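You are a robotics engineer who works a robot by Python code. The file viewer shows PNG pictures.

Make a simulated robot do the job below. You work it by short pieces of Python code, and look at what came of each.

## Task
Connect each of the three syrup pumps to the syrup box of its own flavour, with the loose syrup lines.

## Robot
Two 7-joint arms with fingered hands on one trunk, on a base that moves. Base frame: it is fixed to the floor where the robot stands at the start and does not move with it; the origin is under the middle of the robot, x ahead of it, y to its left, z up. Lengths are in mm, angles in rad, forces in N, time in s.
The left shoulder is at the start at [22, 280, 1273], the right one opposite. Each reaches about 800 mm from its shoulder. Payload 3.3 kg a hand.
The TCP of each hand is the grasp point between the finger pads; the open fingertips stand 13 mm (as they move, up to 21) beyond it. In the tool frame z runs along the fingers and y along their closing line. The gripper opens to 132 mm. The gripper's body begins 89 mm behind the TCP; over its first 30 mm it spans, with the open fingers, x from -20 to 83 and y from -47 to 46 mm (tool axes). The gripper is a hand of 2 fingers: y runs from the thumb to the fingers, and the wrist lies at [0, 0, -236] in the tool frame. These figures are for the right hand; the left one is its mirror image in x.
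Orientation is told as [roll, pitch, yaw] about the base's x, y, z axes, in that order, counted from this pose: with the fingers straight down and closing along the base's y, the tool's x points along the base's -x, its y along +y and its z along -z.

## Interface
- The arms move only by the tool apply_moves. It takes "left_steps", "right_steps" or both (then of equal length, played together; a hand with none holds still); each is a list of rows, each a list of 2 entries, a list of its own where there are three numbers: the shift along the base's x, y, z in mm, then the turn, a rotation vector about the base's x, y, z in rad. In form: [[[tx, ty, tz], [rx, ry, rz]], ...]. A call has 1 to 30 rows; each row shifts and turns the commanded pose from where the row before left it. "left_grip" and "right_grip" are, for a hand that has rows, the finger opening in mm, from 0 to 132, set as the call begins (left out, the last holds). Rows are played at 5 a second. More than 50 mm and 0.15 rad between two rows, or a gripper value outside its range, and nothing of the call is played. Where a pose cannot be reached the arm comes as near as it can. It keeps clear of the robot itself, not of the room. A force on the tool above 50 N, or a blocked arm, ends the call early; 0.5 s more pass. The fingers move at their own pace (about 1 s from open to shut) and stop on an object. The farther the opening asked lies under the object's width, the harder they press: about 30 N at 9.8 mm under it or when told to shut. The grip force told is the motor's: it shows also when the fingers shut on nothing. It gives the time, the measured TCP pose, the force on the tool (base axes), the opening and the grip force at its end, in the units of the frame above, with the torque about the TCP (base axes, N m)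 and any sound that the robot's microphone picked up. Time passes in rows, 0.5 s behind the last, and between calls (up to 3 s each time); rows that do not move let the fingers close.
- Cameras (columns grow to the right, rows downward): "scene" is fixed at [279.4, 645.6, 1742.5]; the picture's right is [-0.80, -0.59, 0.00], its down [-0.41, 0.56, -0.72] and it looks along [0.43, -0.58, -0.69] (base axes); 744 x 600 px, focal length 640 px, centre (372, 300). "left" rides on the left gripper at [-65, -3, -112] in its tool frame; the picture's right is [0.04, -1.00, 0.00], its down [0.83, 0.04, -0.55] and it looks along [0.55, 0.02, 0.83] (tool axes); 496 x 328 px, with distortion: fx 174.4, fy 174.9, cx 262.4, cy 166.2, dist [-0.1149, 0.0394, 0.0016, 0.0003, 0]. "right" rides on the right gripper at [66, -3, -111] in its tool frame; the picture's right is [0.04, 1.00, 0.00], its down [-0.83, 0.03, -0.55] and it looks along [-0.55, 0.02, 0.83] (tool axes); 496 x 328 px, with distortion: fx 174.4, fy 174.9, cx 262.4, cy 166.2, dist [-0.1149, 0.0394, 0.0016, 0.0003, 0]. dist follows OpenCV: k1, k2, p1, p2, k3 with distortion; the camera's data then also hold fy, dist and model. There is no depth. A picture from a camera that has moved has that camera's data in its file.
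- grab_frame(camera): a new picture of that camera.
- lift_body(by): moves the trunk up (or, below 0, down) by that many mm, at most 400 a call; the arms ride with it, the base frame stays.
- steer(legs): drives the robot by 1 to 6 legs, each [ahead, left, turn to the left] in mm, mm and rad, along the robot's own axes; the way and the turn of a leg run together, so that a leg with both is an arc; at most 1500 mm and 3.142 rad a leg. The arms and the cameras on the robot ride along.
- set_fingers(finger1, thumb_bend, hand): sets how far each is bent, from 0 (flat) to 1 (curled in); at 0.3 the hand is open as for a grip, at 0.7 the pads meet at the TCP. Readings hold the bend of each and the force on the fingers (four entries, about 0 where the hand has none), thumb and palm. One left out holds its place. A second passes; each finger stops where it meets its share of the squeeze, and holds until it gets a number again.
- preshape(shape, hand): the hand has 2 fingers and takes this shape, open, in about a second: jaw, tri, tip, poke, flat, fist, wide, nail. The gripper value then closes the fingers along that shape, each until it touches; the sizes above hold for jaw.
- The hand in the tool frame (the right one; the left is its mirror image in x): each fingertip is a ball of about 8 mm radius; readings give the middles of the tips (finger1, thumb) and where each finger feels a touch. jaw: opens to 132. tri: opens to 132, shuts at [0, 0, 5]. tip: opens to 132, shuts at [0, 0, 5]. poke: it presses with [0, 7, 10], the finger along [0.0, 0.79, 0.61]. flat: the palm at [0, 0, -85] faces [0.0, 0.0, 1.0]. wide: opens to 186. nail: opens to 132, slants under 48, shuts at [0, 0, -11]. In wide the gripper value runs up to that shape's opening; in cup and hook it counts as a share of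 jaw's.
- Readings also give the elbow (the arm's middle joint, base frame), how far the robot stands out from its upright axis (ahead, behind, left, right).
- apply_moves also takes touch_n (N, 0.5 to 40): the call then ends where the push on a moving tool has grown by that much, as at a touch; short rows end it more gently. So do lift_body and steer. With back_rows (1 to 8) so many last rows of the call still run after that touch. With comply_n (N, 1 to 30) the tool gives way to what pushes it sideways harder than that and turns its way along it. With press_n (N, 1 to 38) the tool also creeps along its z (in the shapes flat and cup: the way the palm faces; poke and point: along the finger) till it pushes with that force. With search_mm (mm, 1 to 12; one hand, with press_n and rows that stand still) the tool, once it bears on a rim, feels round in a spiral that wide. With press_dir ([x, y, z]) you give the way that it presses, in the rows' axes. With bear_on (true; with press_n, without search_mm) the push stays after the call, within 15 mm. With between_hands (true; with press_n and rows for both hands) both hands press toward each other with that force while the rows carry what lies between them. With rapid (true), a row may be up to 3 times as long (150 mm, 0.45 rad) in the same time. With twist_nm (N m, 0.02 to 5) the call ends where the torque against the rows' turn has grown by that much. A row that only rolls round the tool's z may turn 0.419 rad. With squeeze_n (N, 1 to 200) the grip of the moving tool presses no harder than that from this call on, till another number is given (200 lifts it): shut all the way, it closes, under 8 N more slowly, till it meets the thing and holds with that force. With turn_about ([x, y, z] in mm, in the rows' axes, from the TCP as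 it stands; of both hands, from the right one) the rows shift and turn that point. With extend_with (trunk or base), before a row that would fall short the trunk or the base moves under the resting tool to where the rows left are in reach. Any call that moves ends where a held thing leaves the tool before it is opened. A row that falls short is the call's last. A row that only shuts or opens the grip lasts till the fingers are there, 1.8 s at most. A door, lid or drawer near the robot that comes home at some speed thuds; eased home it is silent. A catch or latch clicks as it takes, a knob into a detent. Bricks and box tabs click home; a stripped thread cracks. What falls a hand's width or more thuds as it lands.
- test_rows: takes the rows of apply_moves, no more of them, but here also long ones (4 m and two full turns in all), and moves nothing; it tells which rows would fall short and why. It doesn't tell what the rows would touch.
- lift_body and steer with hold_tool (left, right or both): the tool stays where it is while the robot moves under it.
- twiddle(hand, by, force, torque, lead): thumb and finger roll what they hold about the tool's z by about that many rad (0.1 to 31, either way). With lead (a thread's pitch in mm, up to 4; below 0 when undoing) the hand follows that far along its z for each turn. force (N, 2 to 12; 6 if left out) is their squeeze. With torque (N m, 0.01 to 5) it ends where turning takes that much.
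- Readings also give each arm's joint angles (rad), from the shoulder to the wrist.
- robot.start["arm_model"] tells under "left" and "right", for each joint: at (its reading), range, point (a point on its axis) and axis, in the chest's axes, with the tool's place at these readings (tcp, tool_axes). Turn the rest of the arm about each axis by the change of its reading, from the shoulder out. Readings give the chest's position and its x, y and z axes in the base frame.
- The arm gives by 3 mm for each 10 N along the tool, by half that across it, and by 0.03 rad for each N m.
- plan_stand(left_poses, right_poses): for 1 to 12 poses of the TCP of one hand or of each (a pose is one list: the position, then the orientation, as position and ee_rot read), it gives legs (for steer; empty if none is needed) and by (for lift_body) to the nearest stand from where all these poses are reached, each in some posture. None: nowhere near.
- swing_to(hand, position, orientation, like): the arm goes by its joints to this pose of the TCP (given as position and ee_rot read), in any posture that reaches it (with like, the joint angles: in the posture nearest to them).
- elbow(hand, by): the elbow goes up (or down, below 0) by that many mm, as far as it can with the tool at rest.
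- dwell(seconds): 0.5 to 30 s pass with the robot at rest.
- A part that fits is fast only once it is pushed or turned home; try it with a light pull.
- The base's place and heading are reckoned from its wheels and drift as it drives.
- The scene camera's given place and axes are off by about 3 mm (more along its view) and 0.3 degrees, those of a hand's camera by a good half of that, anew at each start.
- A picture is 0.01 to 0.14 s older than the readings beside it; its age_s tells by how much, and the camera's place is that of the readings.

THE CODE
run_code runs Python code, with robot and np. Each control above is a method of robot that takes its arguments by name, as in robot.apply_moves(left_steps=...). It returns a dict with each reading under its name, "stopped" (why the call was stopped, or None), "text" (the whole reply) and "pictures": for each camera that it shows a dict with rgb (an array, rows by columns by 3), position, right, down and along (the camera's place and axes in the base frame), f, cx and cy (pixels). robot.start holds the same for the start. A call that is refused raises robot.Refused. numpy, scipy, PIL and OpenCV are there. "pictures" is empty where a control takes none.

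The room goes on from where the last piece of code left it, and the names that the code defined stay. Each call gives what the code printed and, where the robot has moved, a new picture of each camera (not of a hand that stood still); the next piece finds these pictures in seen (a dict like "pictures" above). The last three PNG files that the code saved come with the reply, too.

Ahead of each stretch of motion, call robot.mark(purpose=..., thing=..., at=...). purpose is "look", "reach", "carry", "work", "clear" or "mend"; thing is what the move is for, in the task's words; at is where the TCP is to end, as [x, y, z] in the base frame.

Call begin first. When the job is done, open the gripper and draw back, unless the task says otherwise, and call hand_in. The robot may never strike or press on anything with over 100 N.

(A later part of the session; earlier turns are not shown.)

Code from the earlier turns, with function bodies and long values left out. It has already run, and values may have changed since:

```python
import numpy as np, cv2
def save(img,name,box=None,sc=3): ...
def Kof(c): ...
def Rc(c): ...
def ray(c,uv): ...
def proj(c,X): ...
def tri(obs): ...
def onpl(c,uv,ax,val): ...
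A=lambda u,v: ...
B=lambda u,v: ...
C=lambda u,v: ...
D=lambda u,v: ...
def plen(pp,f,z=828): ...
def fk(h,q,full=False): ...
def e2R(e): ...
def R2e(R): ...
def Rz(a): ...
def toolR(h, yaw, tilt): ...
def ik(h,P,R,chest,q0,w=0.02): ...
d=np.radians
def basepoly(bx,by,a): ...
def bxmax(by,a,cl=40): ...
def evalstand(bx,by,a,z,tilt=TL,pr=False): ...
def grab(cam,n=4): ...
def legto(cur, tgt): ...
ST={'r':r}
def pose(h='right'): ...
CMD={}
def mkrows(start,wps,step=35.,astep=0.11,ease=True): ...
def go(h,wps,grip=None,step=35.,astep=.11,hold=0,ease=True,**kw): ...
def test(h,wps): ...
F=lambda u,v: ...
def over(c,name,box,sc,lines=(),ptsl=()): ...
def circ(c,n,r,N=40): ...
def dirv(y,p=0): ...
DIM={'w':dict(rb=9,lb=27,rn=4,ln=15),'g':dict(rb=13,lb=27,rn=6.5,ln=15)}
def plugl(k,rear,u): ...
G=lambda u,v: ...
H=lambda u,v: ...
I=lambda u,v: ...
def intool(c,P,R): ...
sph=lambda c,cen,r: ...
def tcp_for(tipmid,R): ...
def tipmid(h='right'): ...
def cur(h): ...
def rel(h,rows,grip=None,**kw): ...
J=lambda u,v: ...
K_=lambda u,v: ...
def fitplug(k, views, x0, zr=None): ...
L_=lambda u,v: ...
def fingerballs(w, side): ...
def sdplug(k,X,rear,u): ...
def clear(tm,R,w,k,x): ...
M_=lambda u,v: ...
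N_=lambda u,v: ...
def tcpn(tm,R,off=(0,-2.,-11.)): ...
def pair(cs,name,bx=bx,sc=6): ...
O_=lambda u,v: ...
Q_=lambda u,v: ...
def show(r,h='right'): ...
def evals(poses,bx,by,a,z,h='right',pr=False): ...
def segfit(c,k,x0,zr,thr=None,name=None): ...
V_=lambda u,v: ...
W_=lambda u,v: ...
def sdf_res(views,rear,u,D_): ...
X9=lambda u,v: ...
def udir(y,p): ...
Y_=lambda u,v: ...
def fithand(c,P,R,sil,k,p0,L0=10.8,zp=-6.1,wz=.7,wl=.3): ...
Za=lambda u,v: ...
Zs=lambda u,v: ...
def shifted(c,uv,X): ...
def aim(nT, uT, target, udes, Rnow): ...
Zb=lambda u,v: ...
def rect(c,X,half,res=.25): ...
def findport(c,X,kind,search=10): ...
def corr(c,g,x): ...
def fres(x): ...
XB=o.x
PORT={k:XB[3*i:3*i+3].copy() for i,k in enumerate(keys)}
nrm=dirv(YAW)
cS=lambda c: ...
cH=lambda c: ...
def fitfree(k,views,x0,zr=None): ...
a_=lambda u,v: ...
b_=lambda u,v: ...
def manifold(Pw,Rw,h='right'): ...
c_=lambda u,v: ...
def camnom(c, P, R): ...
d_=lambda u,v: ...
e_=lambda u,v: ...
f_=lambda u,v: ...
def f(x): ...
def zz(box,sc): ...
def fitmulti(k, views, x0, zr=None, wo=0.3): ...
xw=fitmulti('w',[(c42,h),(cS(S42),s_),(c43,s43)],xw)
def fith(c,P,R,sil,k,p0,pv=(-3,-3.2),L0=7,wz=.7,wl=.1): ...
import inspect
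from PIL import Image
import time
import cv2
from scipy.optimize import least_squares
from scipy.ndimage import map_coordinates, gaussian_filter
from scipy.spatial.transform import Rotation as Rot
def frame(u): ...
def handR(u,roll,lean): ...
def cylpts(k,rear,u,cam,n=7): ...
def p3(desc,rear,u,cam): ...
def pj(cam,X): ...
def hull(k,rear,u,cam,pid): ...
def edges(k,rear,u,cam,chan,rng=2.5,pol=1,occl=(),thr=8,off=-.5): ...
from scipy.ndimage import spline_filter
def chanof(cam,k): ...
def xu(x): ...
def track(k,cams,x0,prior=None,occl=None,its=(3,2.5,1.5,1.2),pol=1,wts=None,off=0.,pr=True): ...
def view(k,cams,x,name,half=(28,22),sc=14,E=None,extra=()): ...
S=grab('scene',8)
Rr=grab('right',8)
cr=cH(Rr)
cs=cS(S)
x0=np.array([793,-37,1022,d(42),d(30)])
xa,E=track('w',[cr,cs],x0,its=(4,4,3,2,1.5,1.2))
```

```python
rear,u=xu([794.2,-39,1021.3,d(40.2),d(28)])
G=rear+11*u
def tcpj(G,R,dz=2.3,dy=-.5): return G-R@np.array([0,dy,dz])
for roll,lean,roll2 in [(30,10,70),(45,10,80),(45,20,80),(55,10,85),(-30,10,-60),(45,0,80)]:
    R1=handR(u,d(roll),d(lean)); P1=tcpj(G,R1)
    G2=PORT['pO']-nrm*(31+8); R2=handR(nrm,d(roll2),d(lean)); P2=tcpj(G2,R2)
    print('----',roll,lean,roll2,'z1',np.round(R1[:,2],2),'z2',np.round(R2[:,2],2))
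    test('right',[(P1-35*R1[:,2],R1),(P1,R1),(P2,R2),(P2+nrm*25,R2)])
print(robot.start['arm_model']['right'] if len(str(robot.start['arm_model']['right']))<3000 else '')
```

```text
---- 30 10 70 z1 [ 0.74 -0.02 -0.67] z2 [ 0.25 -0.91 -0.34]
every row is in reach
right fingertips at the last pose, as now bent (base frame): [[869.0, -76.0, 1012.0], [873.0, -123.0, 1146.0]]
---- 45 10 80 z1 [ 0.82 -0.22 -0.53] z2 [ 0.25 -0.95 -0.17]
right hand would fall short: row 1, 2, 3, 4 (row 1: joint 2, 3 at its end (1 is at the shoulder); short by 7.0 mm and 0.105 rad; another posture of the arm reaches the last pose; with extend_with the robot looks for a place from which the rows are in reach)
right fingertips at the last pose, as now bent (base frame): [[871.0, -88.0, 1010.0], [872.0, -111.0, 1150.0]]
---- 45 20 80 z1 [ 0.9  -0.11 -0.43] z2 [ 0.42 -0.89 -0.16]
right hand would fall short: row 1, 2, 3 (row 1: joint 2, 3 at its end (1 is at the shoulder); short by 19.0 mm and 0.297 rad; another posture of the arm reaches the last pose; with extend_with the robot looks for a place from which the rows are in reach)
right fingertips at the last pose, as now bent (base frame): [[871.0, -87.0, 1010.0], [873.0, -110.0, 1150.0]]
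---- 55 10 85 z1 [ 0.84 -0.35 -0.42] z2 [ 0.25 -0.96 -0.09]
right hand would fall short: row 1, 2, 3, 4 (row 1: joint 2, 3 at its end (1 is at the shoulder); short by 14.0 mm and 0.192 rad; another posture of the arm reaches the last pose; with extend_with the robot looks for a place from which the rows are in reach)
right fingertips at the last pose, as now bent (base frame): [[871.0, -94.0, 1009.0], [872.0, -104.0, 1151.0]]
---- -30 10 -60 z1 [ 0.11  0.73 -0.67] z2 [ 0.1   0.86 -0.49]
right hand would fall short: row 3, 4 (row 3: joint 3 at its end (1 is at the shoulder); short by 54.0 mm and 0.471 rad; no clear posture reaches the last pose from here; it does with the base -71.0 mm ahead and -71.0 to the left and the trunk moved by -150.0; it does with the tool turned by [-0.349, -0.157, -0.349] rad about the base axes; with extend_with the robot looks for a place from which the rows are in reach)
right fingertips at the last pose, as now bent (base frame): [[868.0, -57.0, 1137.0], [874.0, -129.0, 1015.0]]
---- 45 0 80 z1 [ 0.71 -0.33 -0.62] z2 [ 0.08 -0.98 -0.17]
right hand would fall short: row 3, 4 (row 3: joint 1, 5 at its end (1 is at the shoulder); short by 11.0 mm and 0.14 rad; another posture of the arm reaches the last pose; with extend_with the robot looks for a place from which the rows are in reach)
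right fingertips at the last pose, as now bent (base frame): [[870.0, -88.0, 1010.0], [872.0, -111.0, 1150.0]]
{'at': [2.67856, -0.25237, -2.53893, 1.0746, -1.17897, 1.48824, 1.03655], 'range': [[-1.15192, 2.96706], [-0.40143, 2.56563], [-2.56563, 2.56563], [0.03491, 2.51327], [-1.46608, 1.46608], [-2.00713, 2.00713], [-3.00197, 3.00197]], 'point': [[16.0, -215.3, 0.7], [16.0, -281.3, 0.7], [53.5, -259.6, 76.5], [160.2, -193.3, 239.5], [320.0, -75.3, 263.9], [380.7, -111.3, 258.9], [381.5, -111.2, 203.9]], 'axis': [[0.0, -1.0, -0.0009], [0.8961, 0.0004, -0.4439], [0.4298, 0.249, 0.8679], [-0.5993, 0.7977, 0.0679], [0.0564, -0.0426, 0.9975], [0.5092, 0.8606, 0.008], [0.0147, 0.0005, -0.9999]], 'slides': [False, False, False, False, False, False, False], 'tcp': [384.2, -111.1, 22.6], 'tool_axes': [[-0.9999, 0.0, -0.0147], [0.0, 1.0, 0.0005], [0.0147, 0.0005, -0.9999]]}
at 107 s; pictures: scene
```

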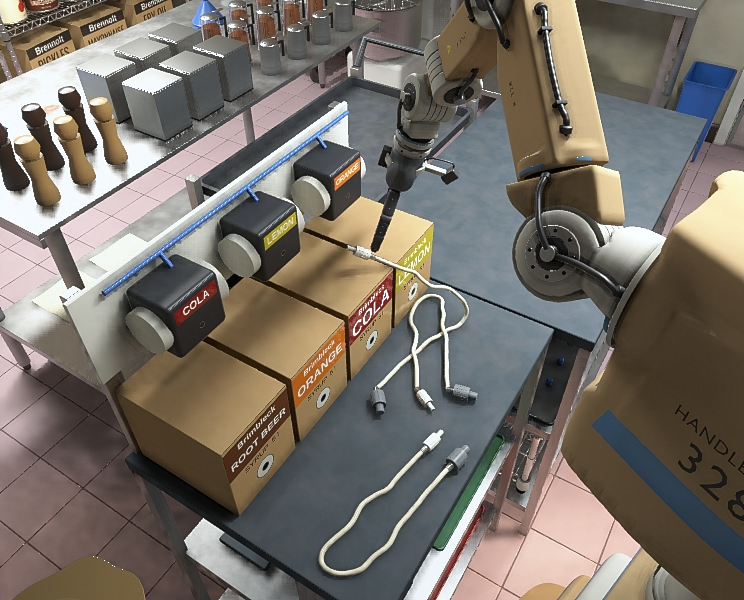

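```python
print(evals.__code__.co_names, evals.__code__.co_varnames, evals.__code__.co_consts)
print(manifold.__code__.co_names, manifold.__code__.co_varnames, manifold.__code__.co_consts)
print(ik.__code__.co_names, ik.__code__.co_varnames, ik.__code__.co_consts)
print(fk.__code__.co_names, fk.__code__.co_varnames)
R1=handR(u,d(30),d(10)); P1=tcpj(G,R1); R2=handR(nrm,d(70),d(10)); P2=tcpj(G2,R2)
try: print(manifold(P1,R1)); print(manifold(P2,R2))
except Exception as e: print(e)
```

```text
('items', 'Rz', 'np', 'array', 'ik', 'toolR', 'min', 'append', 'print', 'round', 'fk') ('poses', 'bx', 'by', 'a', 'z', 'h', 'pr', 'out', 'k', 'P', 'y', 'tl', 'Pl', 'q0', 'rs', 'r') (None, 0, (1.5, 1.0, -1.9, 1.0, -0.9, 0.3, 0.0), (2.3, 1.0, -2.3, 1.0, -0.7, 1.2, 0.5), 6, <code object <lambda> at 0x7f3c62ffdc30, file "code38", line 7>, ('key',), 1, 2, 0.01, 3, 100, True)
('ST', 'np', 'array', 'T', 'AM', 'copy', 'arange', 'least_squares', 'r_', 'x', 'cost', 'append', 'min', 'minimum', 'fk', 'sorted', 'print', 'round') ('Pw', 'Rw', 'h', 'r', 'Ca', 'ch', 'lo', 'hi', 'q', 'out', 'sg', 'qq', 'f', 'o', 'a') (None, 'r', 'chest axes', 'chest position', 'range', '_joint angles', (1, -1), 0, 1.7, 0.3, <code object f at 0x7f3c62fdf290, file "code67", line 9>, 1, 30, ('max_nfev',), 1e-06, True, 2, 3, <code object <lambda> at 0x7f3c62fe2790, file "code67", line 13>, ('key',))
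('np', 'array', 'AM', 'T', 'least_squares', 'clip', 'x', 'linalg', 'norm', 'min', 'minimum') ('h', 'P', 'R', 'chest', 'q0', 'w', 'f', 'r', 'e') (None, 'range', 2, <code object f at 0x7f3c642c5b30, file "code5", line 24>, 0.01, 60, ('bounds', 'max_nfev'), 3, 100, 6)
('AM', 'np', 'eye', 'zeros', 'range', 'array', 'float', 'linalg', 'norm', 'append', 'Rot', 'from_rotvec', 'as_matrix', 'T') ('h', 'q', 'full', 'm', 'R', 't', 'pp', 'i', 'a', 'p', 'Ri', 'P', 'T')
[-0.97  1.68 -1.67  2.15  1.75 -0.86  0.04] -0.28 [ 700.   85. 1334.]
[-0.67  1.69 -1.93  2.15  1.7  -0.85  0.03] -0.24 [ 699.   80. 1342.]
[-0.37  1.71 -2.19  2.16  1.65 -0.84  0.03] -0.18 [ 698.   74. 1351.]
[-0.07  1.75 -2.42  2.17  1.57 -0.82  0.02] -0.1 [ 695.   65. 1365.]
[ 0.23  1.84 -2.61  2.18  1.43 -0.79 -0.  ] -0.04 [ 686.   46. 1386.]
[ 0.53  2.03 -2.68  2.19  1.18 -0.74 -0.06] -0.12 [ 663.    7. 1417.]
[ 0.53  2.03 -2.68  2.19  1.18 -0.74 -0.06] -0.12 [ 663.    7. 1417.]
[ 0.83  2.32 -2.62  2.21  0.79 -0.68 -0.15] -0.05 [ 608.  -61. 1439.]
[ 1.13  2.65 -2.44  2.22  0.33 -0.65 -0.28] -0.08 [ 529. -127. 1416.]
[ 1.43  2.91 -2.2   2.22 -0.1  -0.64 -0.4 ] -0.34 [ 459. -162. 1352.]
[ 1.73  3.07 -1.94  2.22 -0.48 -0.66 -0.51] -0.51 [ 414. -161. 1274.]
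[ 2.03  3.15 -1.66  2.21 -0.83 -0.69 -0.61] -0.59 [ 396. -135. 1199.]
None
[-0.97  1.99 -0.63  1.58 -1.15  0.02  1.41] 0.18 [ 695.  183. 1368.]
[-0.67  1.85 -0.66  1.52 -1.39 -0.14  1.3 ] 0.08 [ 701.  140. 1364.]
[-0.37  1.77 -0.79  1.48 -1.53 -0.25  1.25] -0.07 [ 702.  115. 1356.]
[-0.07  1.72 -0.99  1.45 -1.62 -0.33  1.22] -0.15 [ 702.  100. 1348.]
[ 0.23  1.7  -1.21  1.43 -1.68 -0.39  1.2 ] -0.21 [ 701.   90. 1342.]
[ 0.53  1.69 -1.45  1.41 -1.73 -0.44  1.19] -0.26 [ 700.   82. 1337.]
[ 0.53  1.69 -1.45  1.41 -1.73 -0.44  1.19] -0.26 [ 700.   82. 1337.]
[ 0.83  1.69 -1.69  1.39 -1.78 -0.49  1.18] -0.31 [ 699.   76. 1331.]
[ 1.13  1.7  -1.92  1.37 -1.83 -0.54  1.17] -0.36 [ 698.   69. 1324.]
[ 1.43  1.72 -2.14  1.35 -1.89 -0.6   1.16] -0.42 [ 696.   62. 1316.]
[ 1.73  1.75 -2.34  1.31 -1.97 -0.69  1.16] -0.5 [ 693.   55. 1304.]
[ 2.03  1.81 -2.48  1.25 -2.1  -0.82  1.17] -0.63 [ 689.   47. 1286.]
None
at 107 s; pictures: none, as the robot has not moved
```

```python
from scipy.optimize import minimize
AMr=robot.start['arm_model']
def mkfk(h):
    m=AMr[h]; at=np.array(m['at']); pts=np.array(m['point'],float); ax=np.array(m['axis'],float); ax/=np.linalg.norm(ax,axis=1)[:,None]
    T0=np.array(m['tcp'],float); A0=np.array(m['tool_axes'],float).T
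    K=[np.array([[0,-a[2],a[1]],[a[2],0,-a[0]],[-a[1],a[0],0]]) for a in ax]
    def f(q):
        R=np.eye(3); t=np.zeros(3); Ps=[]; As=[]
        for i in range(7):
            Ps.append(R@pts[i]+t); As.append(R@ax[i])
            th=q[i]-at[i]; Ri=np.eye(3)+np.sin(th)*K[i]+(1-np.cos(th))*K[i]@K[i]
            t=t+R@(pts[i]-Ri@pts[i]); R=R@Ri
        return R@T0+t,R@A0,np.array(Ps),np.array(As)
    return f
FK={h:mkfk(h) for h in('left','right')}
def ikm(h,P,R,chest,Ca,q0,its=60,pw=1.0):
    """IK with null-space push away from limits. returns q, margin, err"""
    rg=np.array(AMr[h]['range']); Pl=Ca@(P-chest); Rl=Ca@R; q=np.array(q0,float)
    for it in range(its):
        p,Rr_,Ps,As=FK[h](q); e=np.r_[(Pl-p)/300,Rot.from_matrix(Rl@Rr_.T).as_rotvec()]
        J=np.vstack([np.cross(As,p-Ps).T/300,As.T]); Ji=J.T@np.linalg.inv(J@J.T+1e-4*np.eye(6))
        g=np.exp(np.clip(-(q-rg[:,0])/.15,-30,8))-np.exp(np.clip(-(rg[:,1]-q)/.15,-30,8)); g/=(abs(g).sum()+1e-3)
        dq=Ji@e+(np.eye(7)-Ji@J)@g*.35*(1-it/its)*pw
        q+=dq*min(1,.35/(abs(dq).max()+1e-9))
    return q,float(np.minimum(q-rg[:,0],rg[:,1]-q).min()),float(np.linalg.norm(e[:3])*300)
def chain(h,wps,dch=(0,0,0),da=0,pr=True,q0=None):
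    r=ST['r']; Ca=np.array(r['chest axes'])@Rz(da).T; ch=np.array(r['chest position'])+np.array(dch); q=np.array(r[h+'_joint angles'] if q0 is None else q0); ms=[]
    for P,R in wps:
        q,m,e=ikm(h,P,R,ch,Ca,q); ms.append(m if e<2 else -9)
        if pr: print('  ',np.round(q,2),round(m,2),round(e,1),'elbow',np.round(ch+Ca.T@FK[h](q)[2][3]))
    return ms
p_,R_,_,_=FK['right'](ST['r']['right_joint angles']); Ca=np.array(ST['r']['chest axes']); print(np.array(ST['r']['chest position'])+Ca.T@p_, np.round(Ca.T@R_-pose()[1],3))
def plan(roll,lean,roll2):
    R1=handR(u,d(roll),d(lean)); P1=tcpj(G,R1); R2=handR(nrm,d(roll2),d(lean)); P2=tcpj(G2,R2)
    return [(P1-35*R1[:,2],R1),(P1,R1),(P2,R2),(P2+nrm*25,R2)]
for cfg in [(35,10,80),(35,20,80),(20,20,80),(20,30,80)]:
  print(cfg)
  for dch in [(0,0,0),(0,0,100),(-80,0,0),(-80,0,100),(0,80,0),(-80,80,0),(-150,0,0),(-150,80,-100),(-100,100,-200),(0,150,-100)]:
    print('   ',dch,np.round(chain('right',plan(*cfg),dch,pr=False),2))
```

```text
[ 789.14  -75.4  1079.48] [[-0.   -0.   -0.  ]
 [ 0.   -0.    0.  ]
 [-0.    0.01  0.  ]]
(35, 10, 80)
    (0, 0, 0) [-0.05 -0.01 -0.31 -0.19]
    (0, 0, 100) [-0.2  -0.16  0.06 -0.02]
    (-80, 0, 0) [ 0.41  0.56 -0.03  0.41]
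    (-80, 0, 100) [ 0.65  0.81  0.45 -9.  ]
    (0, 80, 0) [-0.14 -0.09 -0.06 -0.  ]
    (-80, 80, 0) [0.04 0.07 0.18 0.04]
    (-150, 0, 0) [ 0.56  0.64 -9.   -9.  ]
    (-150, 80, -100) [ 0.2   0.23 -0.75 -9.  ]
    (-100, 100, -200) [0.05 0.1  0.52 0.49]
    (0, 150, -100) [-0.17 -0.12  0.54  0.53]
(35, 20, 80)
    (0, 0, 0) [-0.22 -0.15 -0.02  0.04]
    (0, 0, 100) [-0.29 -0.24 -0.    0.01]
    (-80, 0, 0) [-0.01  0.03  0.17  0.28]
    (-80, 0, 100) [-0.12 -0.09 -0.24 -0.38]
    (0, 80, 0) [-0.25 -0.19  0.06  0.11]
    (-80, 80, 0) [-0.08 -0.03  0.34  0.34]
    (-150, 0, 0) [ 0.12  0.15 -0.2  -0.66]
    (-150, 80, -100) [0.1  0.15 0.37 0.29]
    (-100, 100, -200) [-0.03  0.04  0.41  0.48]
    (0, 150, -100) [-0.26 -0.2   0.6   0.61]
(20, 20, 80)
    (0, 0, 0) [-0.14 -0.09 -0.37 -0.29]
    (0, 0, 100) [-0.2  -0.17  0.04  0.01]
    (-80, 0, 0) [ 0.03  0.07 -0.07  0.05]
    (-80, 0, 100) [-0.06 -0.04 -0.24 -0.38]
    (0, 80, 0) [-0.21 -0.16 -0.03  0.08]
    (-80, 80, 0) [-0.07 -0.03  0.2   0.27]
    (-150, 0, 0) [0.15 0.17 0.38 0.54]
    (-150, 80, -100) [0.05 0.1  0.38 0.29]
    (-100, 100, -200) [-0.08 -0.02  0.41  0.48]
    (0, 150, -100) [-0.26 -0.21  0.6   0.61]
(20, 30, 80)
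    (0, 0, 0) [-0.23 -0.18  0.09  0.14]
    (0, 0, 100) [-0.3  -0.26 -0.08 -0.06]
    (-80, 0, 0) [-0.08 -0.03  0.27  0.32]
    (-80, 0, 100) [-0.16 -0.13 -0.23 -0.32]
    (0, 80, 0) [-0.29 -0.24  0.07  0.09]
    (-80, 80, 0) [-0.16 -0.11  0.33  0.3 ]
    (-150, 0, 0) [0.03 0.07 0.18 0.06]
    (-150, 80, -100) [-0.02  0.03  0.57  0.57]
    (-100, 100, -200) [-0.12 -0.06  0.35  0.4 ]
    (0, 150, -100) [-0.32 -0.26  0.61  0.62]
at 107 s; pictures: none, as the robot has not moved
```

```python
def newton(h,Pl,Rl,q,its=25):
    q=np.array(q,float)
    for it in range(its):
        p,Rr_,Ps,As=FK[h](q); e=np.r_[(Pl-p)/300,cv2.Rodrigues(Rl@Rr_.T)[0].ravel()]
        J=np.vstack([np.cross(As,p-Ps).T/300,As.T])
        if np.linalg.norm(e)<3e-3: return q,J,True
        dq=J.T@np.linalg.solve(J@J.T+1e-4*np.eye(6),e); q+=dq*min(1,.4/(abs(dq).max()+1e-9))
    return q,J,False
def marg(h,q):
    rg=np.array(AMr[h]['range']); m=np.minimum(q-rg[:,0],rg[:,1]-q); m[3]=min(rg[3,1]-q[3],q[3]-.45); return m.min()
def bestm(h,P,R,ch,Ca,q0,n=14):
    Pl=Ca@(P-ch); Rl=Ca@R; q,J,ok=newton(h,Pl,Rl,q0)
    if not ok: return -9,q
    best=(marg(h,q),q)
    for sg in(1,-1):
        qq,JJ=q.copy(),J; v0=None
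        for i in range(n):
            v=np.linalg.svd(JJ)[2][-1]
            v=v*sg*np.sign(v[0]-v[2]+1e-9) if v0 is None else v*np.sign(v@v0); v0=v
            qq,JJ,ok=newton(h,Pl,Rl,qq+.25*v,5)
            if not ok: break
            m=marg(h,qq)
            if m>best[0]: best=(m,qq.copy())
            if m<-.7 and m<best[0]-.5: break
    return best
def chest_at(bx,by,a,z): return np.array([bx,by,z])+Rz(a)@np.array([3.,-3,0]),Rz(a).T
def Pj(G,u,roll,lean): R=handR(u,d(roll),d(lean)); return tcpj(G,R),R
TASK={'w2g':Pj(G,u,35,12),'pO':Pj(PORT['pO']-nrm*25,nrm,80,12),
 'g3g':Pj(np.array([540,-15,835.]),dirv(d(180)),0,20),'bC':Pj(PORT['bC']-nrm*25,nrm,0,20),
 'w3g':Pj(np.array([590,10,831.]),dirv(d(145)),0,12),'pC':Pj(PORT['pC']-nrm*25,nrm,-40,12),
 'g2g':Pj(np.array([665,45,835.]),dirv(d(125)),0,20),'bO':Pj(PORT['bO']-nrm*25,nrm,40,20),
 'g1g':Pj(np.array([507,113,835.]),dirv(d(-94)),0,20),'bL':Pj(PORT['bL']-nrm*25,nrm,0,20),
 'w1g':Pj(np.array([558,107,831.]),dirv(d(-94)),0,12),'pL':Pj(PORT['pL']-nrm*25,nrm,-40,12)}
def evalT(bx,by,a,z,keys=None,h='right',T=None):
    T=T or TASK; ch,Ca=chest_at(bx,by,a,z); out=[]
    for k in keys or T:
        P,R=T[k]; yw=np.arctan2(-R[1,0],-R[0,0]); j7=np.clip(.53-(((yw-.45)+1.9)%(2*np.pi)-1.9-(a-1.42))*.9,-2.8,2.8) if abs(R[2,2])>.8 else .5
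        out.append(bestm(h,P,R,ch,Ca,[.53,2.0,-1.9,1.6,0,.3,j7])[0])
    return np.round(out,2)
t0=time.time(); print(list(TASK)); print(evalT(126,150,1.42,1329)); print(time.time()-t0, [round(bxmax(150,a)) for a in(0,.4,.8,1.1,1.42)])
for st in [(126,150,1.42,1229),(46,150,1.42,1329),(46,150,1.42,1229),(46,200,1.42,1229),(46,200,1.42,1129),(100,250,1.1,1229),(60,200,1.0,1229),(60,250,.8,1229),(100,300,.6,1229)]:
    print(st,evalT(*st))
```

```text
['w2g', 'pO', 'g3g', 'bC', 'w3g', 'pC', 'g2g', 'bO', 'g1g', 'bL', 'w1g', 'pL']
[-0.06 -0.22  0.62  0.59  0.65  0.37  0.12  0.11  0.31 -0.05  0.24  0.28]
0.4435582160949707 [138, 106, 84, 94, 128]
(126, 150, 1.42, 1229) [ 0.11  0.26  0.33  0.34  0.36  0.34  0.59 -0.1  -0.09 -0.03 -0.01  0.25]
(46, 150, 1.42, 1329) [0.56 0.28 0.83 0.8  0.78 0.58 0.18 0.2  0.32 0.09 0.05 0.43]
(46, 150, 1.42, 1229) [ 0.37  0.1   0.6   0.58  0.65  0.5   0.52 -0.06  0.13  0.14  0.19  0.4 ]
(46, 200, 1.42, 1229) [ 0.19  0.24  0.58  0.53  0.5   0.44  0.31 -0.11  0.09  0.07  0.03  0.33]
(46, 200, 1.42, 1129) [ 0.14  0.42  0.45  0.36  0.32  0.37  0.33  0.26 -0.12  0.09 -0.04  0.23]
(100, 250, 1.1, 1229) [ 0.29  0.06  0.51  0.46  0.53  0.64  0.63 -0.04  0.01  0.47  0.13  0.48]
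(60, 200, 1.0, 1229) [ 0.4  -0.36  0.61  0.65  0.64  0.58  0.81 -0.    0.2   0.58  0.13  0.59]
(60, 250, 0.8, 1229) [ 0.55 -0.52  0.57  0.77  0.7   0.27  0.4   0.04  0.15  0.75  0.02  0.26]
(100, 300, 0.6, 1229) [ 0.57 -0.51  0.19  0.49  0.33  0.16  0.4   0.05  0.17  0.82 -0.    0.13]
at 107 s; pictures: none, as the robot has not moved
```

```python
res=[];t0=time.time()
keys=['w2g','pO','g3g','bC','w3g','pC','g2g','bO','bL','pL']
for a in(1.2,1.42):
  for bx in(90,50,10):
    for by in(100,150,200):
      for z in(1150,1250,1329):
        if time.time()-t0>50: break
        m=evalT(bx,by,a,z,keys); res.append((min(m[:2]),np.mean(np.minimum(m,.4)),(bx,by,a,z),m))
res.sort(key=lambda r:-(r[0]+2*r[1]))
print(keys,len(res))
for r in res[:16]: print(r[2],r[3])
```

```text
['w2g', 'pO', 'g3g', 'bC', 'w3g', 'pC', 'g2g', 'bO', 'bL', 'pL'] 54
(10, 100, 1.42, 1329) [0.56 0.29 0.89 0.83 0.89 0.67 0.57 0.29 0.17 0.38]
(50, 200, 1.2, 1329) [0.56 0.27 0.88 0.81 0.89 0.82 0.75 0.19 0.23 0.54]
(50, 150, 1.2, 1329) [0.48 0.2  0.82 0.8  0.83 0.82 0.84 0.17 0.77 0.65]
(50, 200, 1.42, 1329) [0.31 0.35 0.75 0.66 0.09 0.55 0.15 0.22 0.07 0.39]
(50, 150, 1.42, 1329) [0.54 0.24 0.83 0.79 0.78 0.56 0.19 0.2  0.07 0.43]
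(10, 150, 1.42, 1329) [ 0.66  0.32  0.84  0.81  0.81  0.67 -0.27  0.26  0.16  0.18]
(50, 100, 1.2, 1329) [0.44 0.11 0.8  0.79 0.8  0.67 0.87 0.26 0.86 0.7 ]
(50, 150, 1.42, 1150) [0.19 0.31 0.45 0.39 0.49 0.42 0.49 0.24 0.1  0.32]
(10, 150, 1.42, 1150) [0.3  0.2  0.5  0.44 0.5  0.47 0.48 0.29 0.19 0.07]
(50, 100, 1.42, 1329) [0.46 0.15 0.78 0.77 0.81 0.67 0.83 0.18 0.1  0.48]
(10, 150, 1.2, 1329) [0.55 0.09 0.95 0.86 0.92 0.39 0.58 0.37 0.64 0.27]
(10, 200, 1.2, 1329) [0.56 0.16 0.93 0.85 0.92 0.59 0.48 0.32 0.26 0.03]
(50, 200, 1.42, 1150) [0.14 0.41 0.52 0.4  0.37 0.38 0.34 0.28 0.06 0.27]
(50, 200, 1.42, 1250) [ 0.21  0.19  0.62  0.58  0.54  0.43  0.3  -0.01  0.06  0.35]
(50, 200, 1.2, 1150) [0.14 0.17 0.3  0.24 0.33 0.53 0.47 0.16 0.37 0.42]
(50, 100, 1.42, 1150) [0.13 0.22 0.36 0.29 0.38 0.47 0.49 0.18 0.21 0.36]
at 107 s; pictures: none, as the robot has not moved
```

```python
Lf=grab('left',4); Image.fromarray(Lf['rgb'].astype(np.uint8)).resize((1488,984),Image.LANCZOS).save('l.png')
print({k:v for k,v in Lf.items() if k!='rgb'})
p0=robot.start['pictures']; Image.fromarray(np.vstack([p0['left']['rgb'],p0['right']['rgb']])).resize((992,1312),Image.LANCZOS).save('l0.png')
print({k:v for k,v in p0['left'].items() if k!='rgb'}); print(robot.start['stands out'])
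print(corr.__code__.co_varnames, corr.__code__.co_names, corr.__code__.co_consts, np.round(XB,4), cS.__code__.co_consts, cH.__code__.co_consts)
```

```text
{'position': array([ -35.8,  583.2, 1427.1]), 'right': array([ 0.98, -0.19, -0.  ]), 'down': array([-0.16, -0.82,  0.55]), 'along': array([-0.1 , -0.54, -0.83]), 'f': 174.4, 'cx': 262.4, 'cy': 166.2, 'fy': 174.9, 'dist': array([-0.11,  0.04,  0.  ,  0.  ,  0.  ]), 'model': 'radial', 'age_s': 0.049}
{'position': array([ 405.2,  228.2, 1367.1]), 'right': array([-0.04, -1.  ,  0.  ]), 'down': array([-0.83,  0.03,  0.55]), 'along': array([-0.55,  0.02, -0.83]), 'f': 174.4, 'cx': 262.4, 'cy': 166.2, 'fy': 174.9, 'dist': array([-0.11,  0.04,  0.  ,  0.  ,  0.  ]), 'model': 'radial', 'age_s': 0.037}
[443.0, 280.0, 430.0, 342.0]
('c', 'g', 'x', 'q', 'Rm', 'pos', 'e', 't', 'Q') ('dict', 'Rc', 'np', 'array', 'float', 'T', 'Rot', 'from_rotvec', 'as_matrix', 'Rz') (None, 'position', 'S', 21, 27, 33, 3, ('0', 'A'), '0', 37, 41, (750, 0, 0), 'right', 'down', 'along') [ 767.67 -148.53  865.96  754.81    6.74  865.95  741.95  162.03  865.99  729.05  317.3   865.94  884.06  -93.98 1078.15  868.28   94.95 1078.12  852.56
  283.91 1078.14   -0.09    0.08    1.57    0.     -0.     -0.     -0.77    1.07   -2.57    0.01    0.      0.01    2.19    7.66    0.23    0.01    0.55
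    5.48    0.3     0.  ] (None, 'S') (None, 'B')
at 107 s; pictures: l.png, l0.png
```

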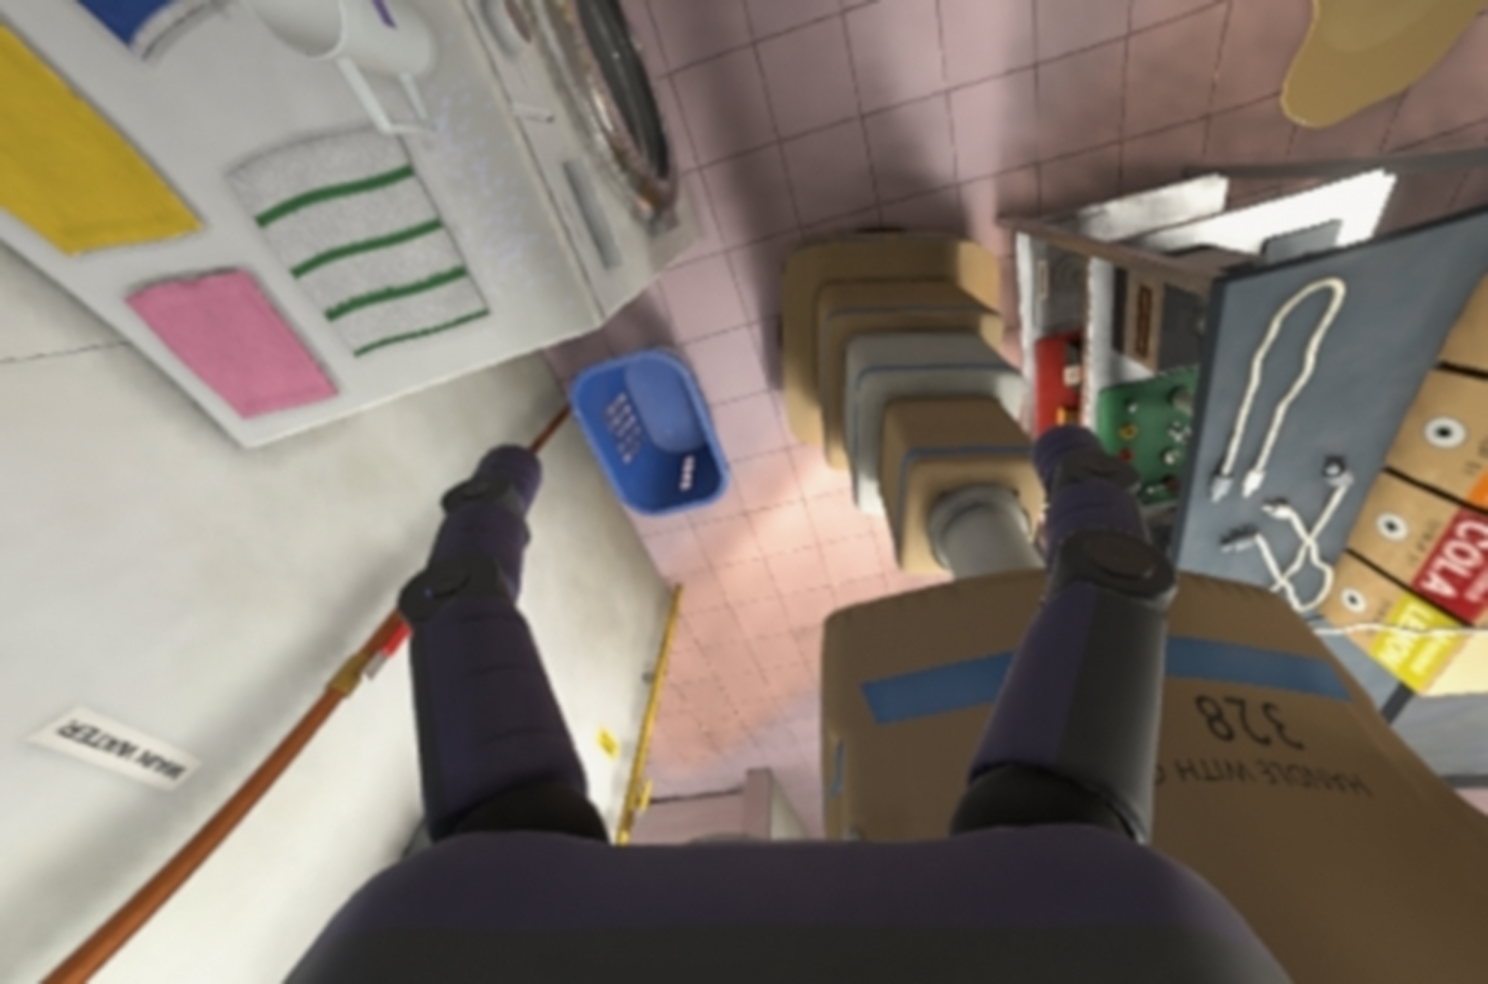

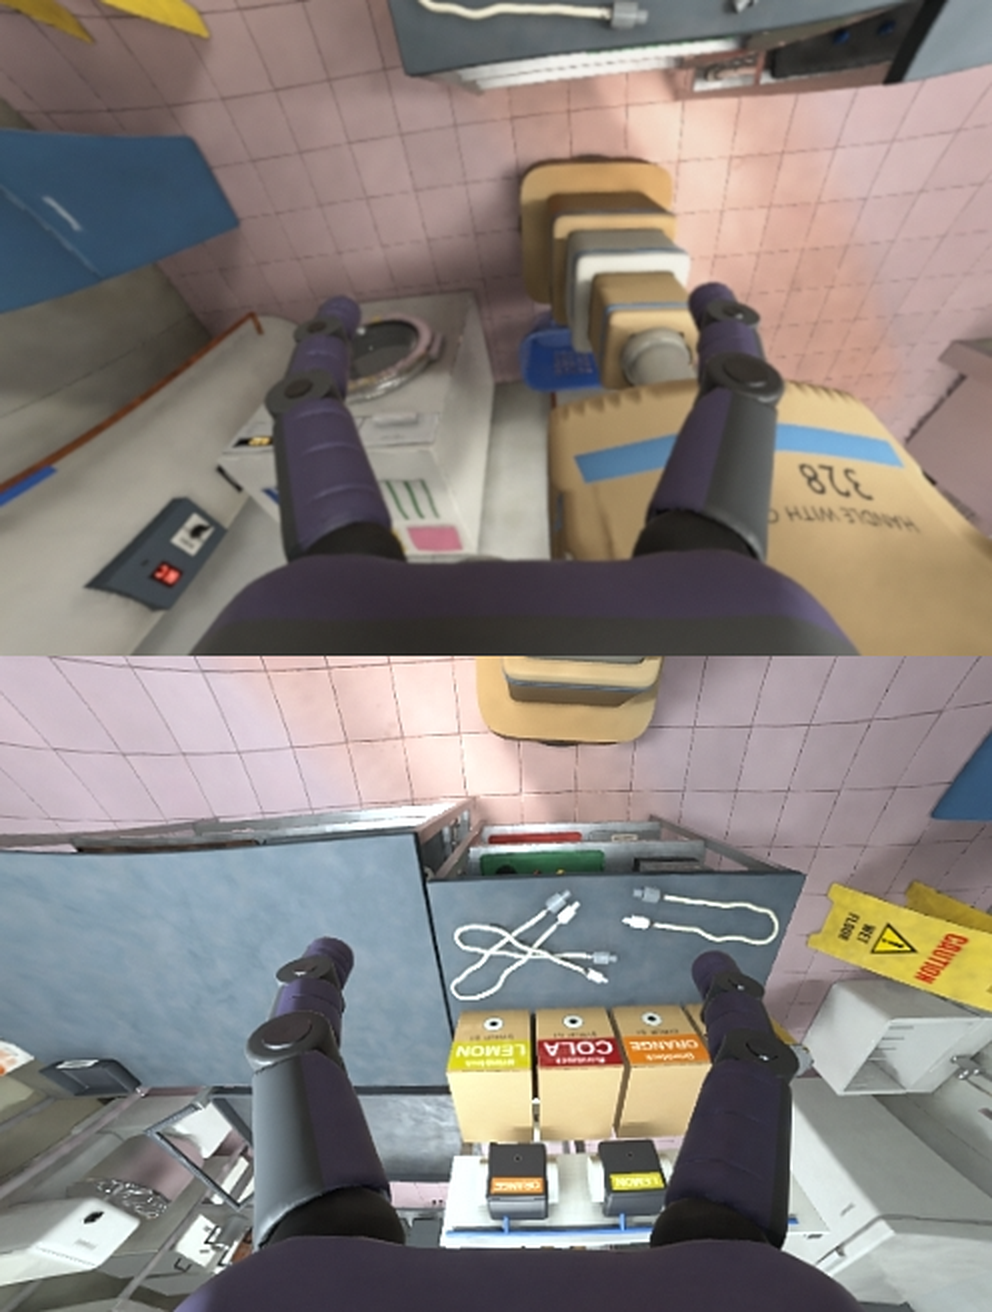

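```python
cr_before=cH(grab('right',8)); Pb,Rb=pose()
robot.mark(purpose='reach',thing='white plug of the orange line',at=[789,-71,1079])
r=robot.steer(legs=[[-12,79,0]],hold_tool='right'); ST['r']=r; CMD.pop('right',None); show(r)
print(r['robot x, y, heading'],r['right_joint angles'],r['stopped'],r['chest position'])
cr_after=cH(grab('right',8)); print(pose()[0]-Pb)
```

```text
t 109.8 stopped: None
  position [790.7, -72.0, 1079.3];  ee_rot [0.001, -0.278, 0.452];  contact_force [0.4, 0.4, -0.2];  wrist_torque [0.0, -0.01, -0.02];  width 131.9;  gripper_force 0.0;  fingertips [[-0.1, 74.3, 6.0], [0.2, -73.6, 5.1]];  finger forces [0.0, 0.0, 0.0, 0.0, 0.0, 0.0];  bend [0.3, 0.3];  joint angles [0.604, 2.346, -2.149, 1.41, 0.103, 0.632, 0.63];
[47.2, 147.2, 1.424] [0.604, 2.346, -2.149, 1.41, 0.103, 0.632, 0.63] None [49.7, 153.7, 1330.4]
[ 1.6 -0.6  0.1]
at 110 s; pictures: scene, right, left
```

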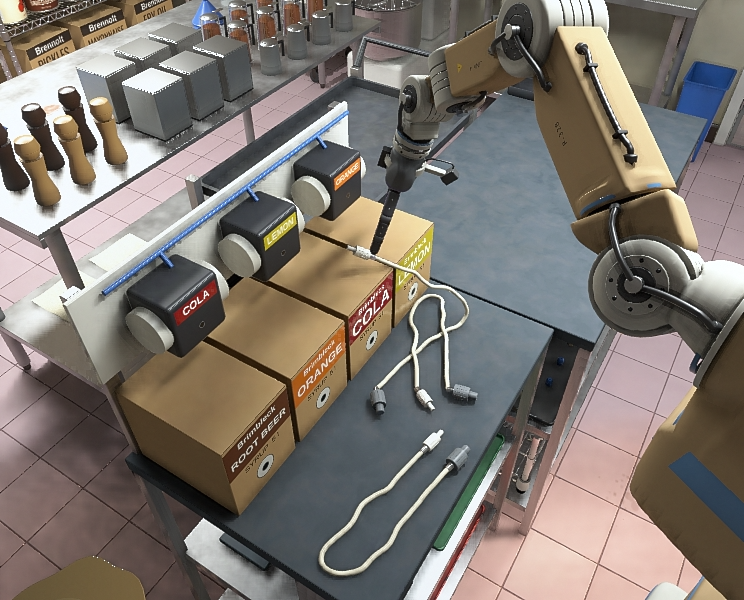

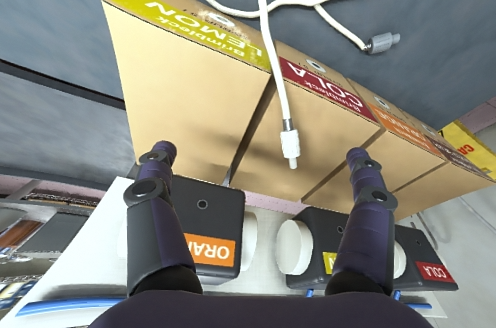

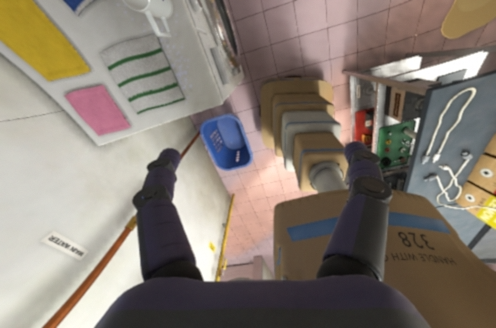

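```python
pts=np.array([PORT['pO'],PORT['pC'],PORT['bC'],PORT['bO'],PORT['bR'],PORT['bL'],rear+14*u,PORT['pO']+[0,15,38],[761,-72,989],[748,84,989],[774,-222,989]])
g0=cv2.cvtColor(np.clip(cr_before['rgb'],0,255).astype(np.uint8),cv2.COLOR_RGB2GRAY); g1=cv2.cvtColor(np.clip(cr_after['rgb'],0,255).astype(np.uint8),cv2.COLOR_RGB2GRAY)
uv0=pj(cr_before,pts).astype(np.float32)
uv1,st_,_=cv2.calcOpticalFlowPyrLK(g0,g1,uv0,None,winSize=(15,15),maxLevel=1)
print(np.round(uv1-uv0,2).tolist()); print(np.round(uv1-pj(cr_after,pts),2).tolist())
def f(x): return (pj(cr_after,(pts-[800,0,0])@Rz(x[3]).T+[800,0,0]+x[:3])-uv1).ravel()
s=least_squares(f,np.zeros(4),loss='soft_l1',f_scale=.3); print(s.x,np.round(s.fun,1))
for cfg in [(35,12,80),(45,12,85)]:
    test('right',plan(*cfg))
```

```text
[[-0.7099999785423279, 0.7200000286102295], [0.3499999940395355, 0.49000000953674316], [-0.2800000011920929, 0.07999999821186066], [0.019999999552965164, 0.17000000178813934], [-0.03999999910593033, 0.1599999964237213], [-0.6800000071525574, 0.019999999552965164], [0.17000000178813934, 3.5199999809265137], [-0.6499999761581421, 0.9399999976158142], [-0.4399999976158142, 0.11999999731779099], [0.05999999865889549, 0.3499999940395355], [-1.5299999713897705, -0.6499999761581421]]
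[[-0.14, 0.88], [0.46, 0.45], [0.22, -0.02], [0.47, 0.12], [0.37, 0.11], [-0.24, -0.21], [0.74, 3.75], [-0.03, 1.1], [0.22, 0.3], [0.57, 0.51], [-0.92, -0.49]]
[-0.26  0.11  1.12 -0.  ] [ 0.1 -0.   0.   0.2  0.1  0.2 -0.1  0.1  0.1  0.1  0.2  0.2 -0.4 -3.2  0.   0.   0.1 -0.1  0.  -0.1 -0.1  0.1]
right hand would fall short: row 3, 4 (row 3: joint 5 at its end (1 is at the shoulder); short by 13.0 mm and 0.175 rad; another posture of the arm reaches the last pose; with extend_with the robot looks for a place from which the rows are in reach)
right fingertips at the last pose, as now bent (base frame): [[869.0, -84.0, 1005.0], [871.0, -109.0, 1151.0]]
every row is in reach
right fingertips at the last pose, as now bent (base frame): [[869.0, -91.0, 1004.0], [870.0, -103.0, 1152.0]]
at 110 s; pictures: scene
```

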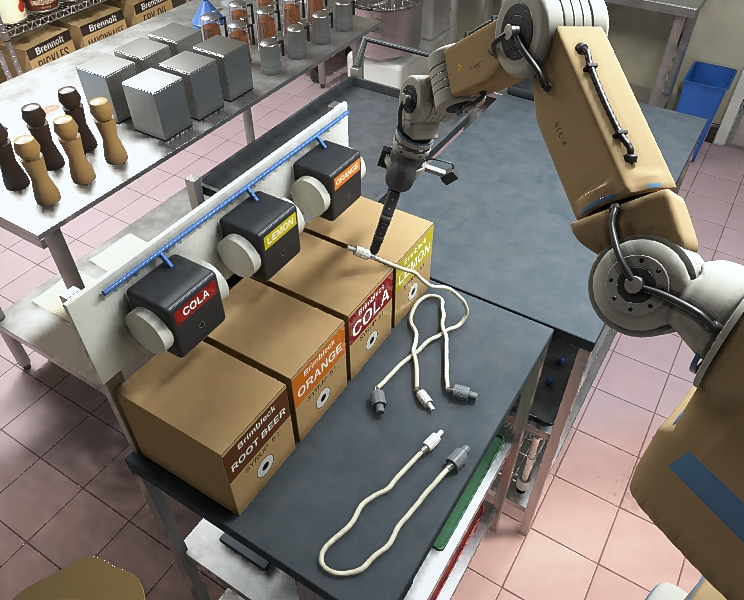

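```python
S=grab('scene',8); cs=cS(S)
xa,E=track('w',[cr_after,cs],xa,its=(5,4,3,2,1.5,1.2)); view('w',[cr_after,cs],xa,'b.png',E=E)
rear,u=xu(xa); G=rear+11*u
import io,contextlib
def tst(h,wps):
    rows=[];P,R=cur(h)
    for P2,R2 in wps:
        rows.append([(np.array(P2)-P).tolist(),Rot.from_matrix(R2@R.T).as_rotvec().tolist()]);P,R=np.array(P2),R2
    t=robot.test_rows(**{h+'_steps':rows}); t=t['text'] if isinstance(t,dict) else str(t)
    return t.split('\n')[0][:170]
def plan(roll,lean,roll2):
    R1=handR(u,d(roll),d(lean)); P1=tcpj(G,R1); R2=handR(nrm,d(roll2),d(lean)); P2=tcpj(G2,R2)
    um=(u+nrm); um/=np.linalg.norm(um); Rm=handR(um,d(roll2-8),d(lean)); Pm=tcpj((G+G2)/2,Rm)
    return [(P1-35*R1[:,2],R1),(P1,R1),(Pm,Rm),(P2,R2),(P2+nrm*25,R2)]
for cfg in [(45,12,85),(45,12,75),(45,18,80),(45,18,90),(50,15,85),(40,20,80),(40,25,80),(55,15,85)]:
    print(cfg,tst('right',plan(*cfg)))
```

```text
rear [ 794.8  -38.5 1021.4] yaw,pitch [40.5 26.9] sd [0.3  0.26 0.56] [0.36 1.17] n [39, 30] rms 0.47
(45, 12, 85) every row is in reach
(45, 12, 75) every row is in reach
(45, 18, 80) every row is in reach
(45, 18, 90) right hand would fall short: row 5 (row 5: joint 3 at its end (1 is at the shoulder); short by 5.0 mm and 0.0 rad; another posture of the arm reaches the last pose; with 
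(50, 15, 85) every row is in reach
(40, 20, 80) every row is in reach
(40, 25, 80) right hand would fall short: row 1, 2, 3, 4, 5 (row 1: joint 2, 3 at its end (1 is at the shoulder); short by 7.0 mm and 0.087 rad; another posture of the arm reaches the
(55, 15, 85) every row is in reach
at 110 s; pictures: scene, b.png
```

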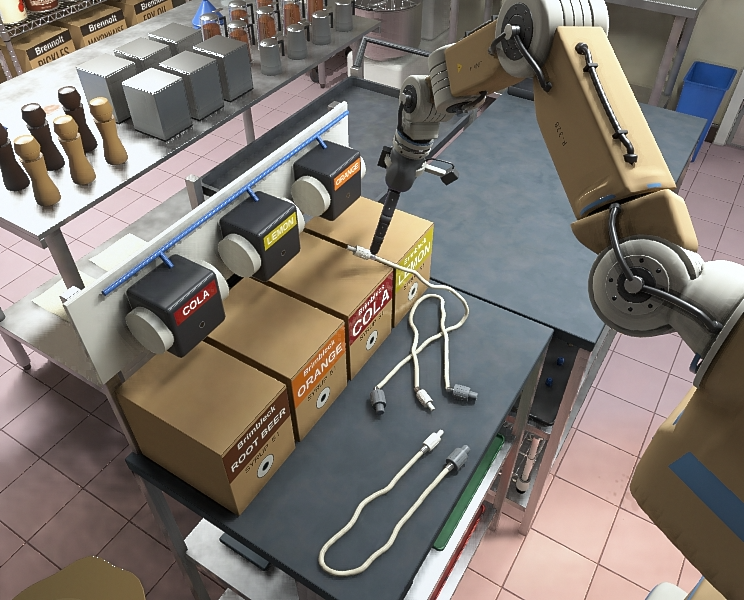

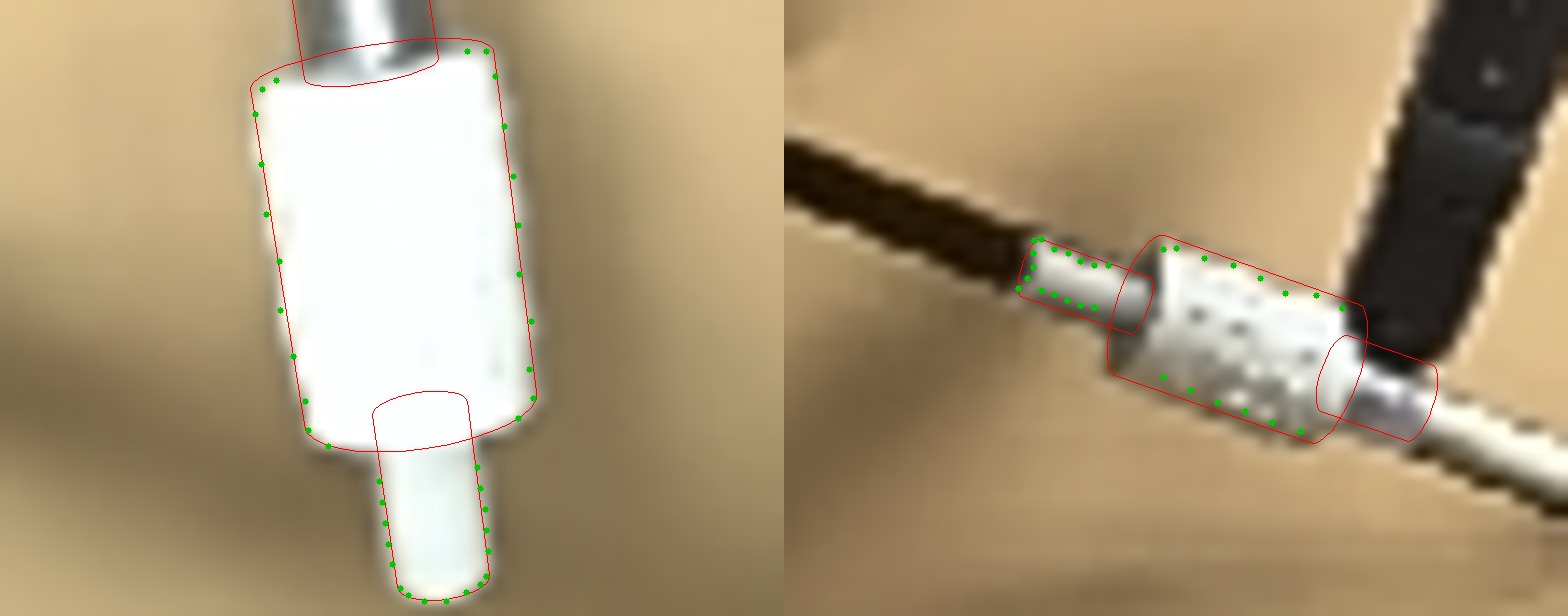

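```python
LEAN=15
R1=handR(u,d(50),d(LEAN)); P1=tcpj(G,R1)
for nm,v in [('knuckle',(0,58,-45)),('body',(0,47,-89)),('cam',(83,20,-111)),('brk',(-60,20,-160)),('wrist',(0,50,-236))]: print(nm,np.round(P1+R1@np.array(v)))
robot.mark(purpose='reach',thing='white plug of the orange line',at=P1.tolist())
go('right',[(P1-30*R1[:,2],R1)],grip=46,hold=1)
cr1=cH(grab('right',8)); cs=cS(grab('scene',8))
xb,E=track('w',[cr1,cr_after,cs],xa,its=(5,4,3,2,1.5,1.2),wts=[1,.7,.7]); view('w',[cr1,cr_after,cs],xb,'b.png',E=E,half=(26,26),sc=10)
```

```text
knuckle [ 752.   20. 1007.]
body [ 716.   23. 1034.]
cam [ 662.  -46. 1013.]
brk [ 686.   59. 1118.]
wrist [ 587.   59. 1096.]
t 112.5 stopped: None
  position [772.8, -22.8, 1039.4];  ee_rot [-1.0, -0.623, 0.955];  contact_force [-0.5, 0.3, 0.5];  wrist_torque [-0.03, 0.01, 0.0];  width 46.0;  gripper_force 0.0;  fingertips [[-0.1, 30.7, 5.0], [0.0, -31.0, 4.3]];  finger forces [0.1, 0.0, 0.0, 0.1, 0.0, 0.0];  bend [0.56, 0.56];  joint angles [0.604, 1.909, -2.51, 2.11, 1.098, -1.253, -0.166];
rear [ 795.3  -38.3 1021. ] yaw,pitch [40.7 27.4] sd [0.24 0.16 0.25] [0.46 0.56] n [27, 41, 30] rms 0.41
at 112 s; pictures: scene, right, b.png
```

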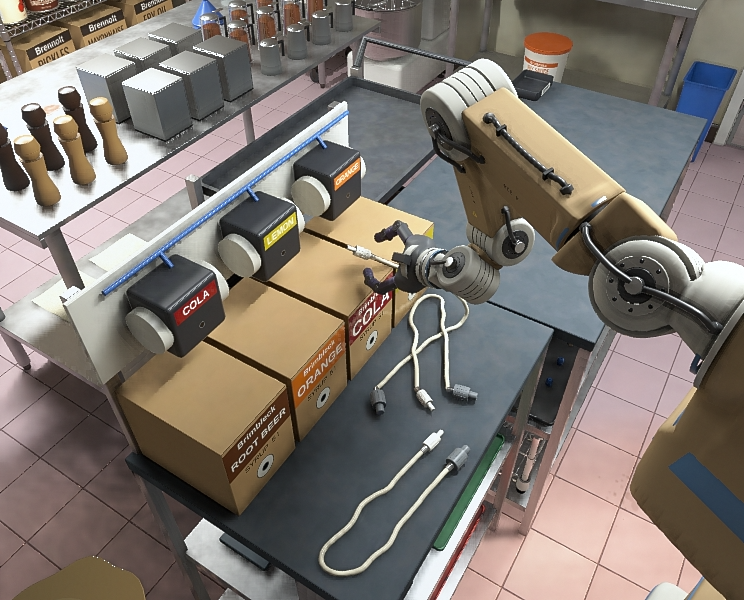

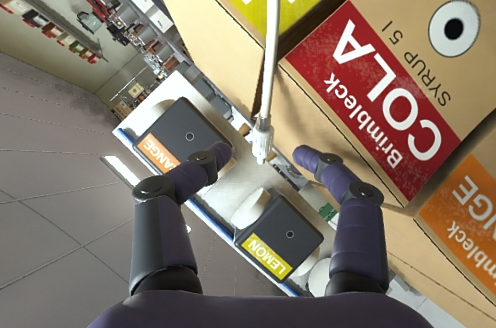

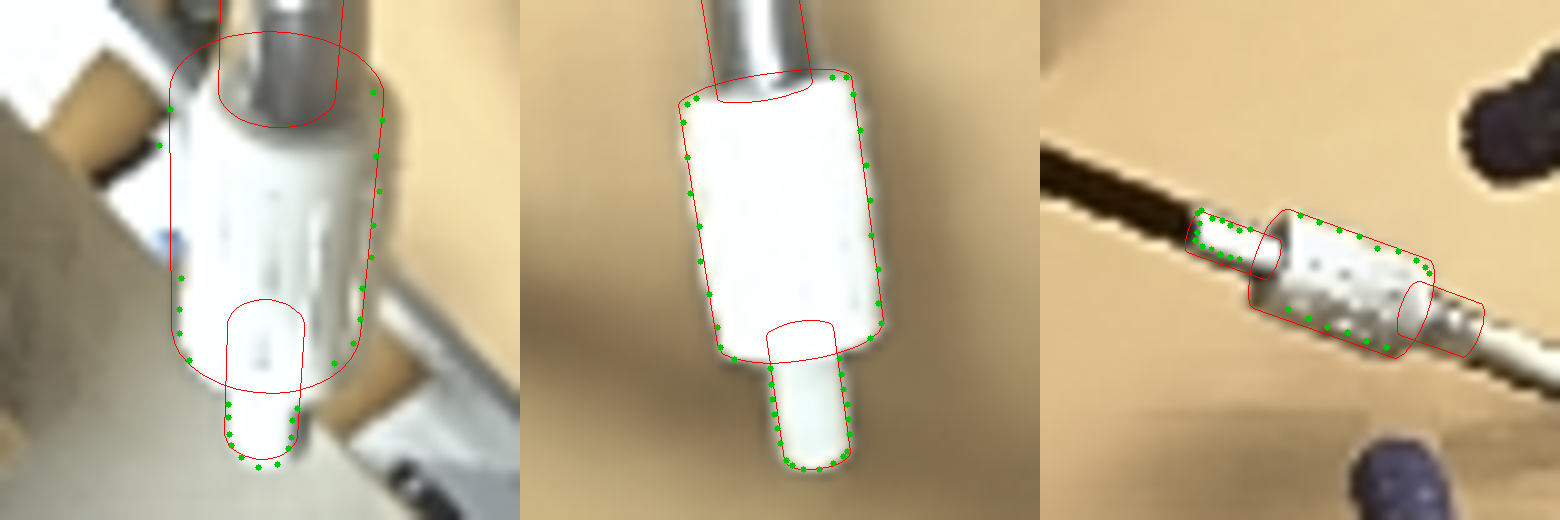

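```python
def gridview(cam,P,R,name,box,sc=7,xs=range(-80,101,20),zs=range(-260,1,20),y=0):
    im=np.array(Image.fromarray(np.clip(cam['rgb'],0,255).astype(np.uint8)).crop(box).resize(((box[2]-box[0])*sc,(box[3]-box[1])*sc),Image.BICUBIC))
    for x in xs:
        for z in zs:
            p=((pj(cam,P+R@np.array([x,y,z]))[0]-box[:2]+.5)*sc).astype(int)
            cv2.circle(im,tuple(map(int,p)),3,(255,0,0) if x==0 or z%100==0 else (0,255,0),-1)
            if x==xs[0] or z==zs[0]: cv2.putText(im,f'{x},{z}',tuple(map(int,p)),0,.4,(255,255,0),1)
    Image.fromarray(im).save(name)
gridview(cS(S),np.array([790.7,-72,1079.3]),e2R([0.001,-0.278,0.452]),'g.png',(345,60,485,260))
```

```text
at 112 s; pictures: g.png
```

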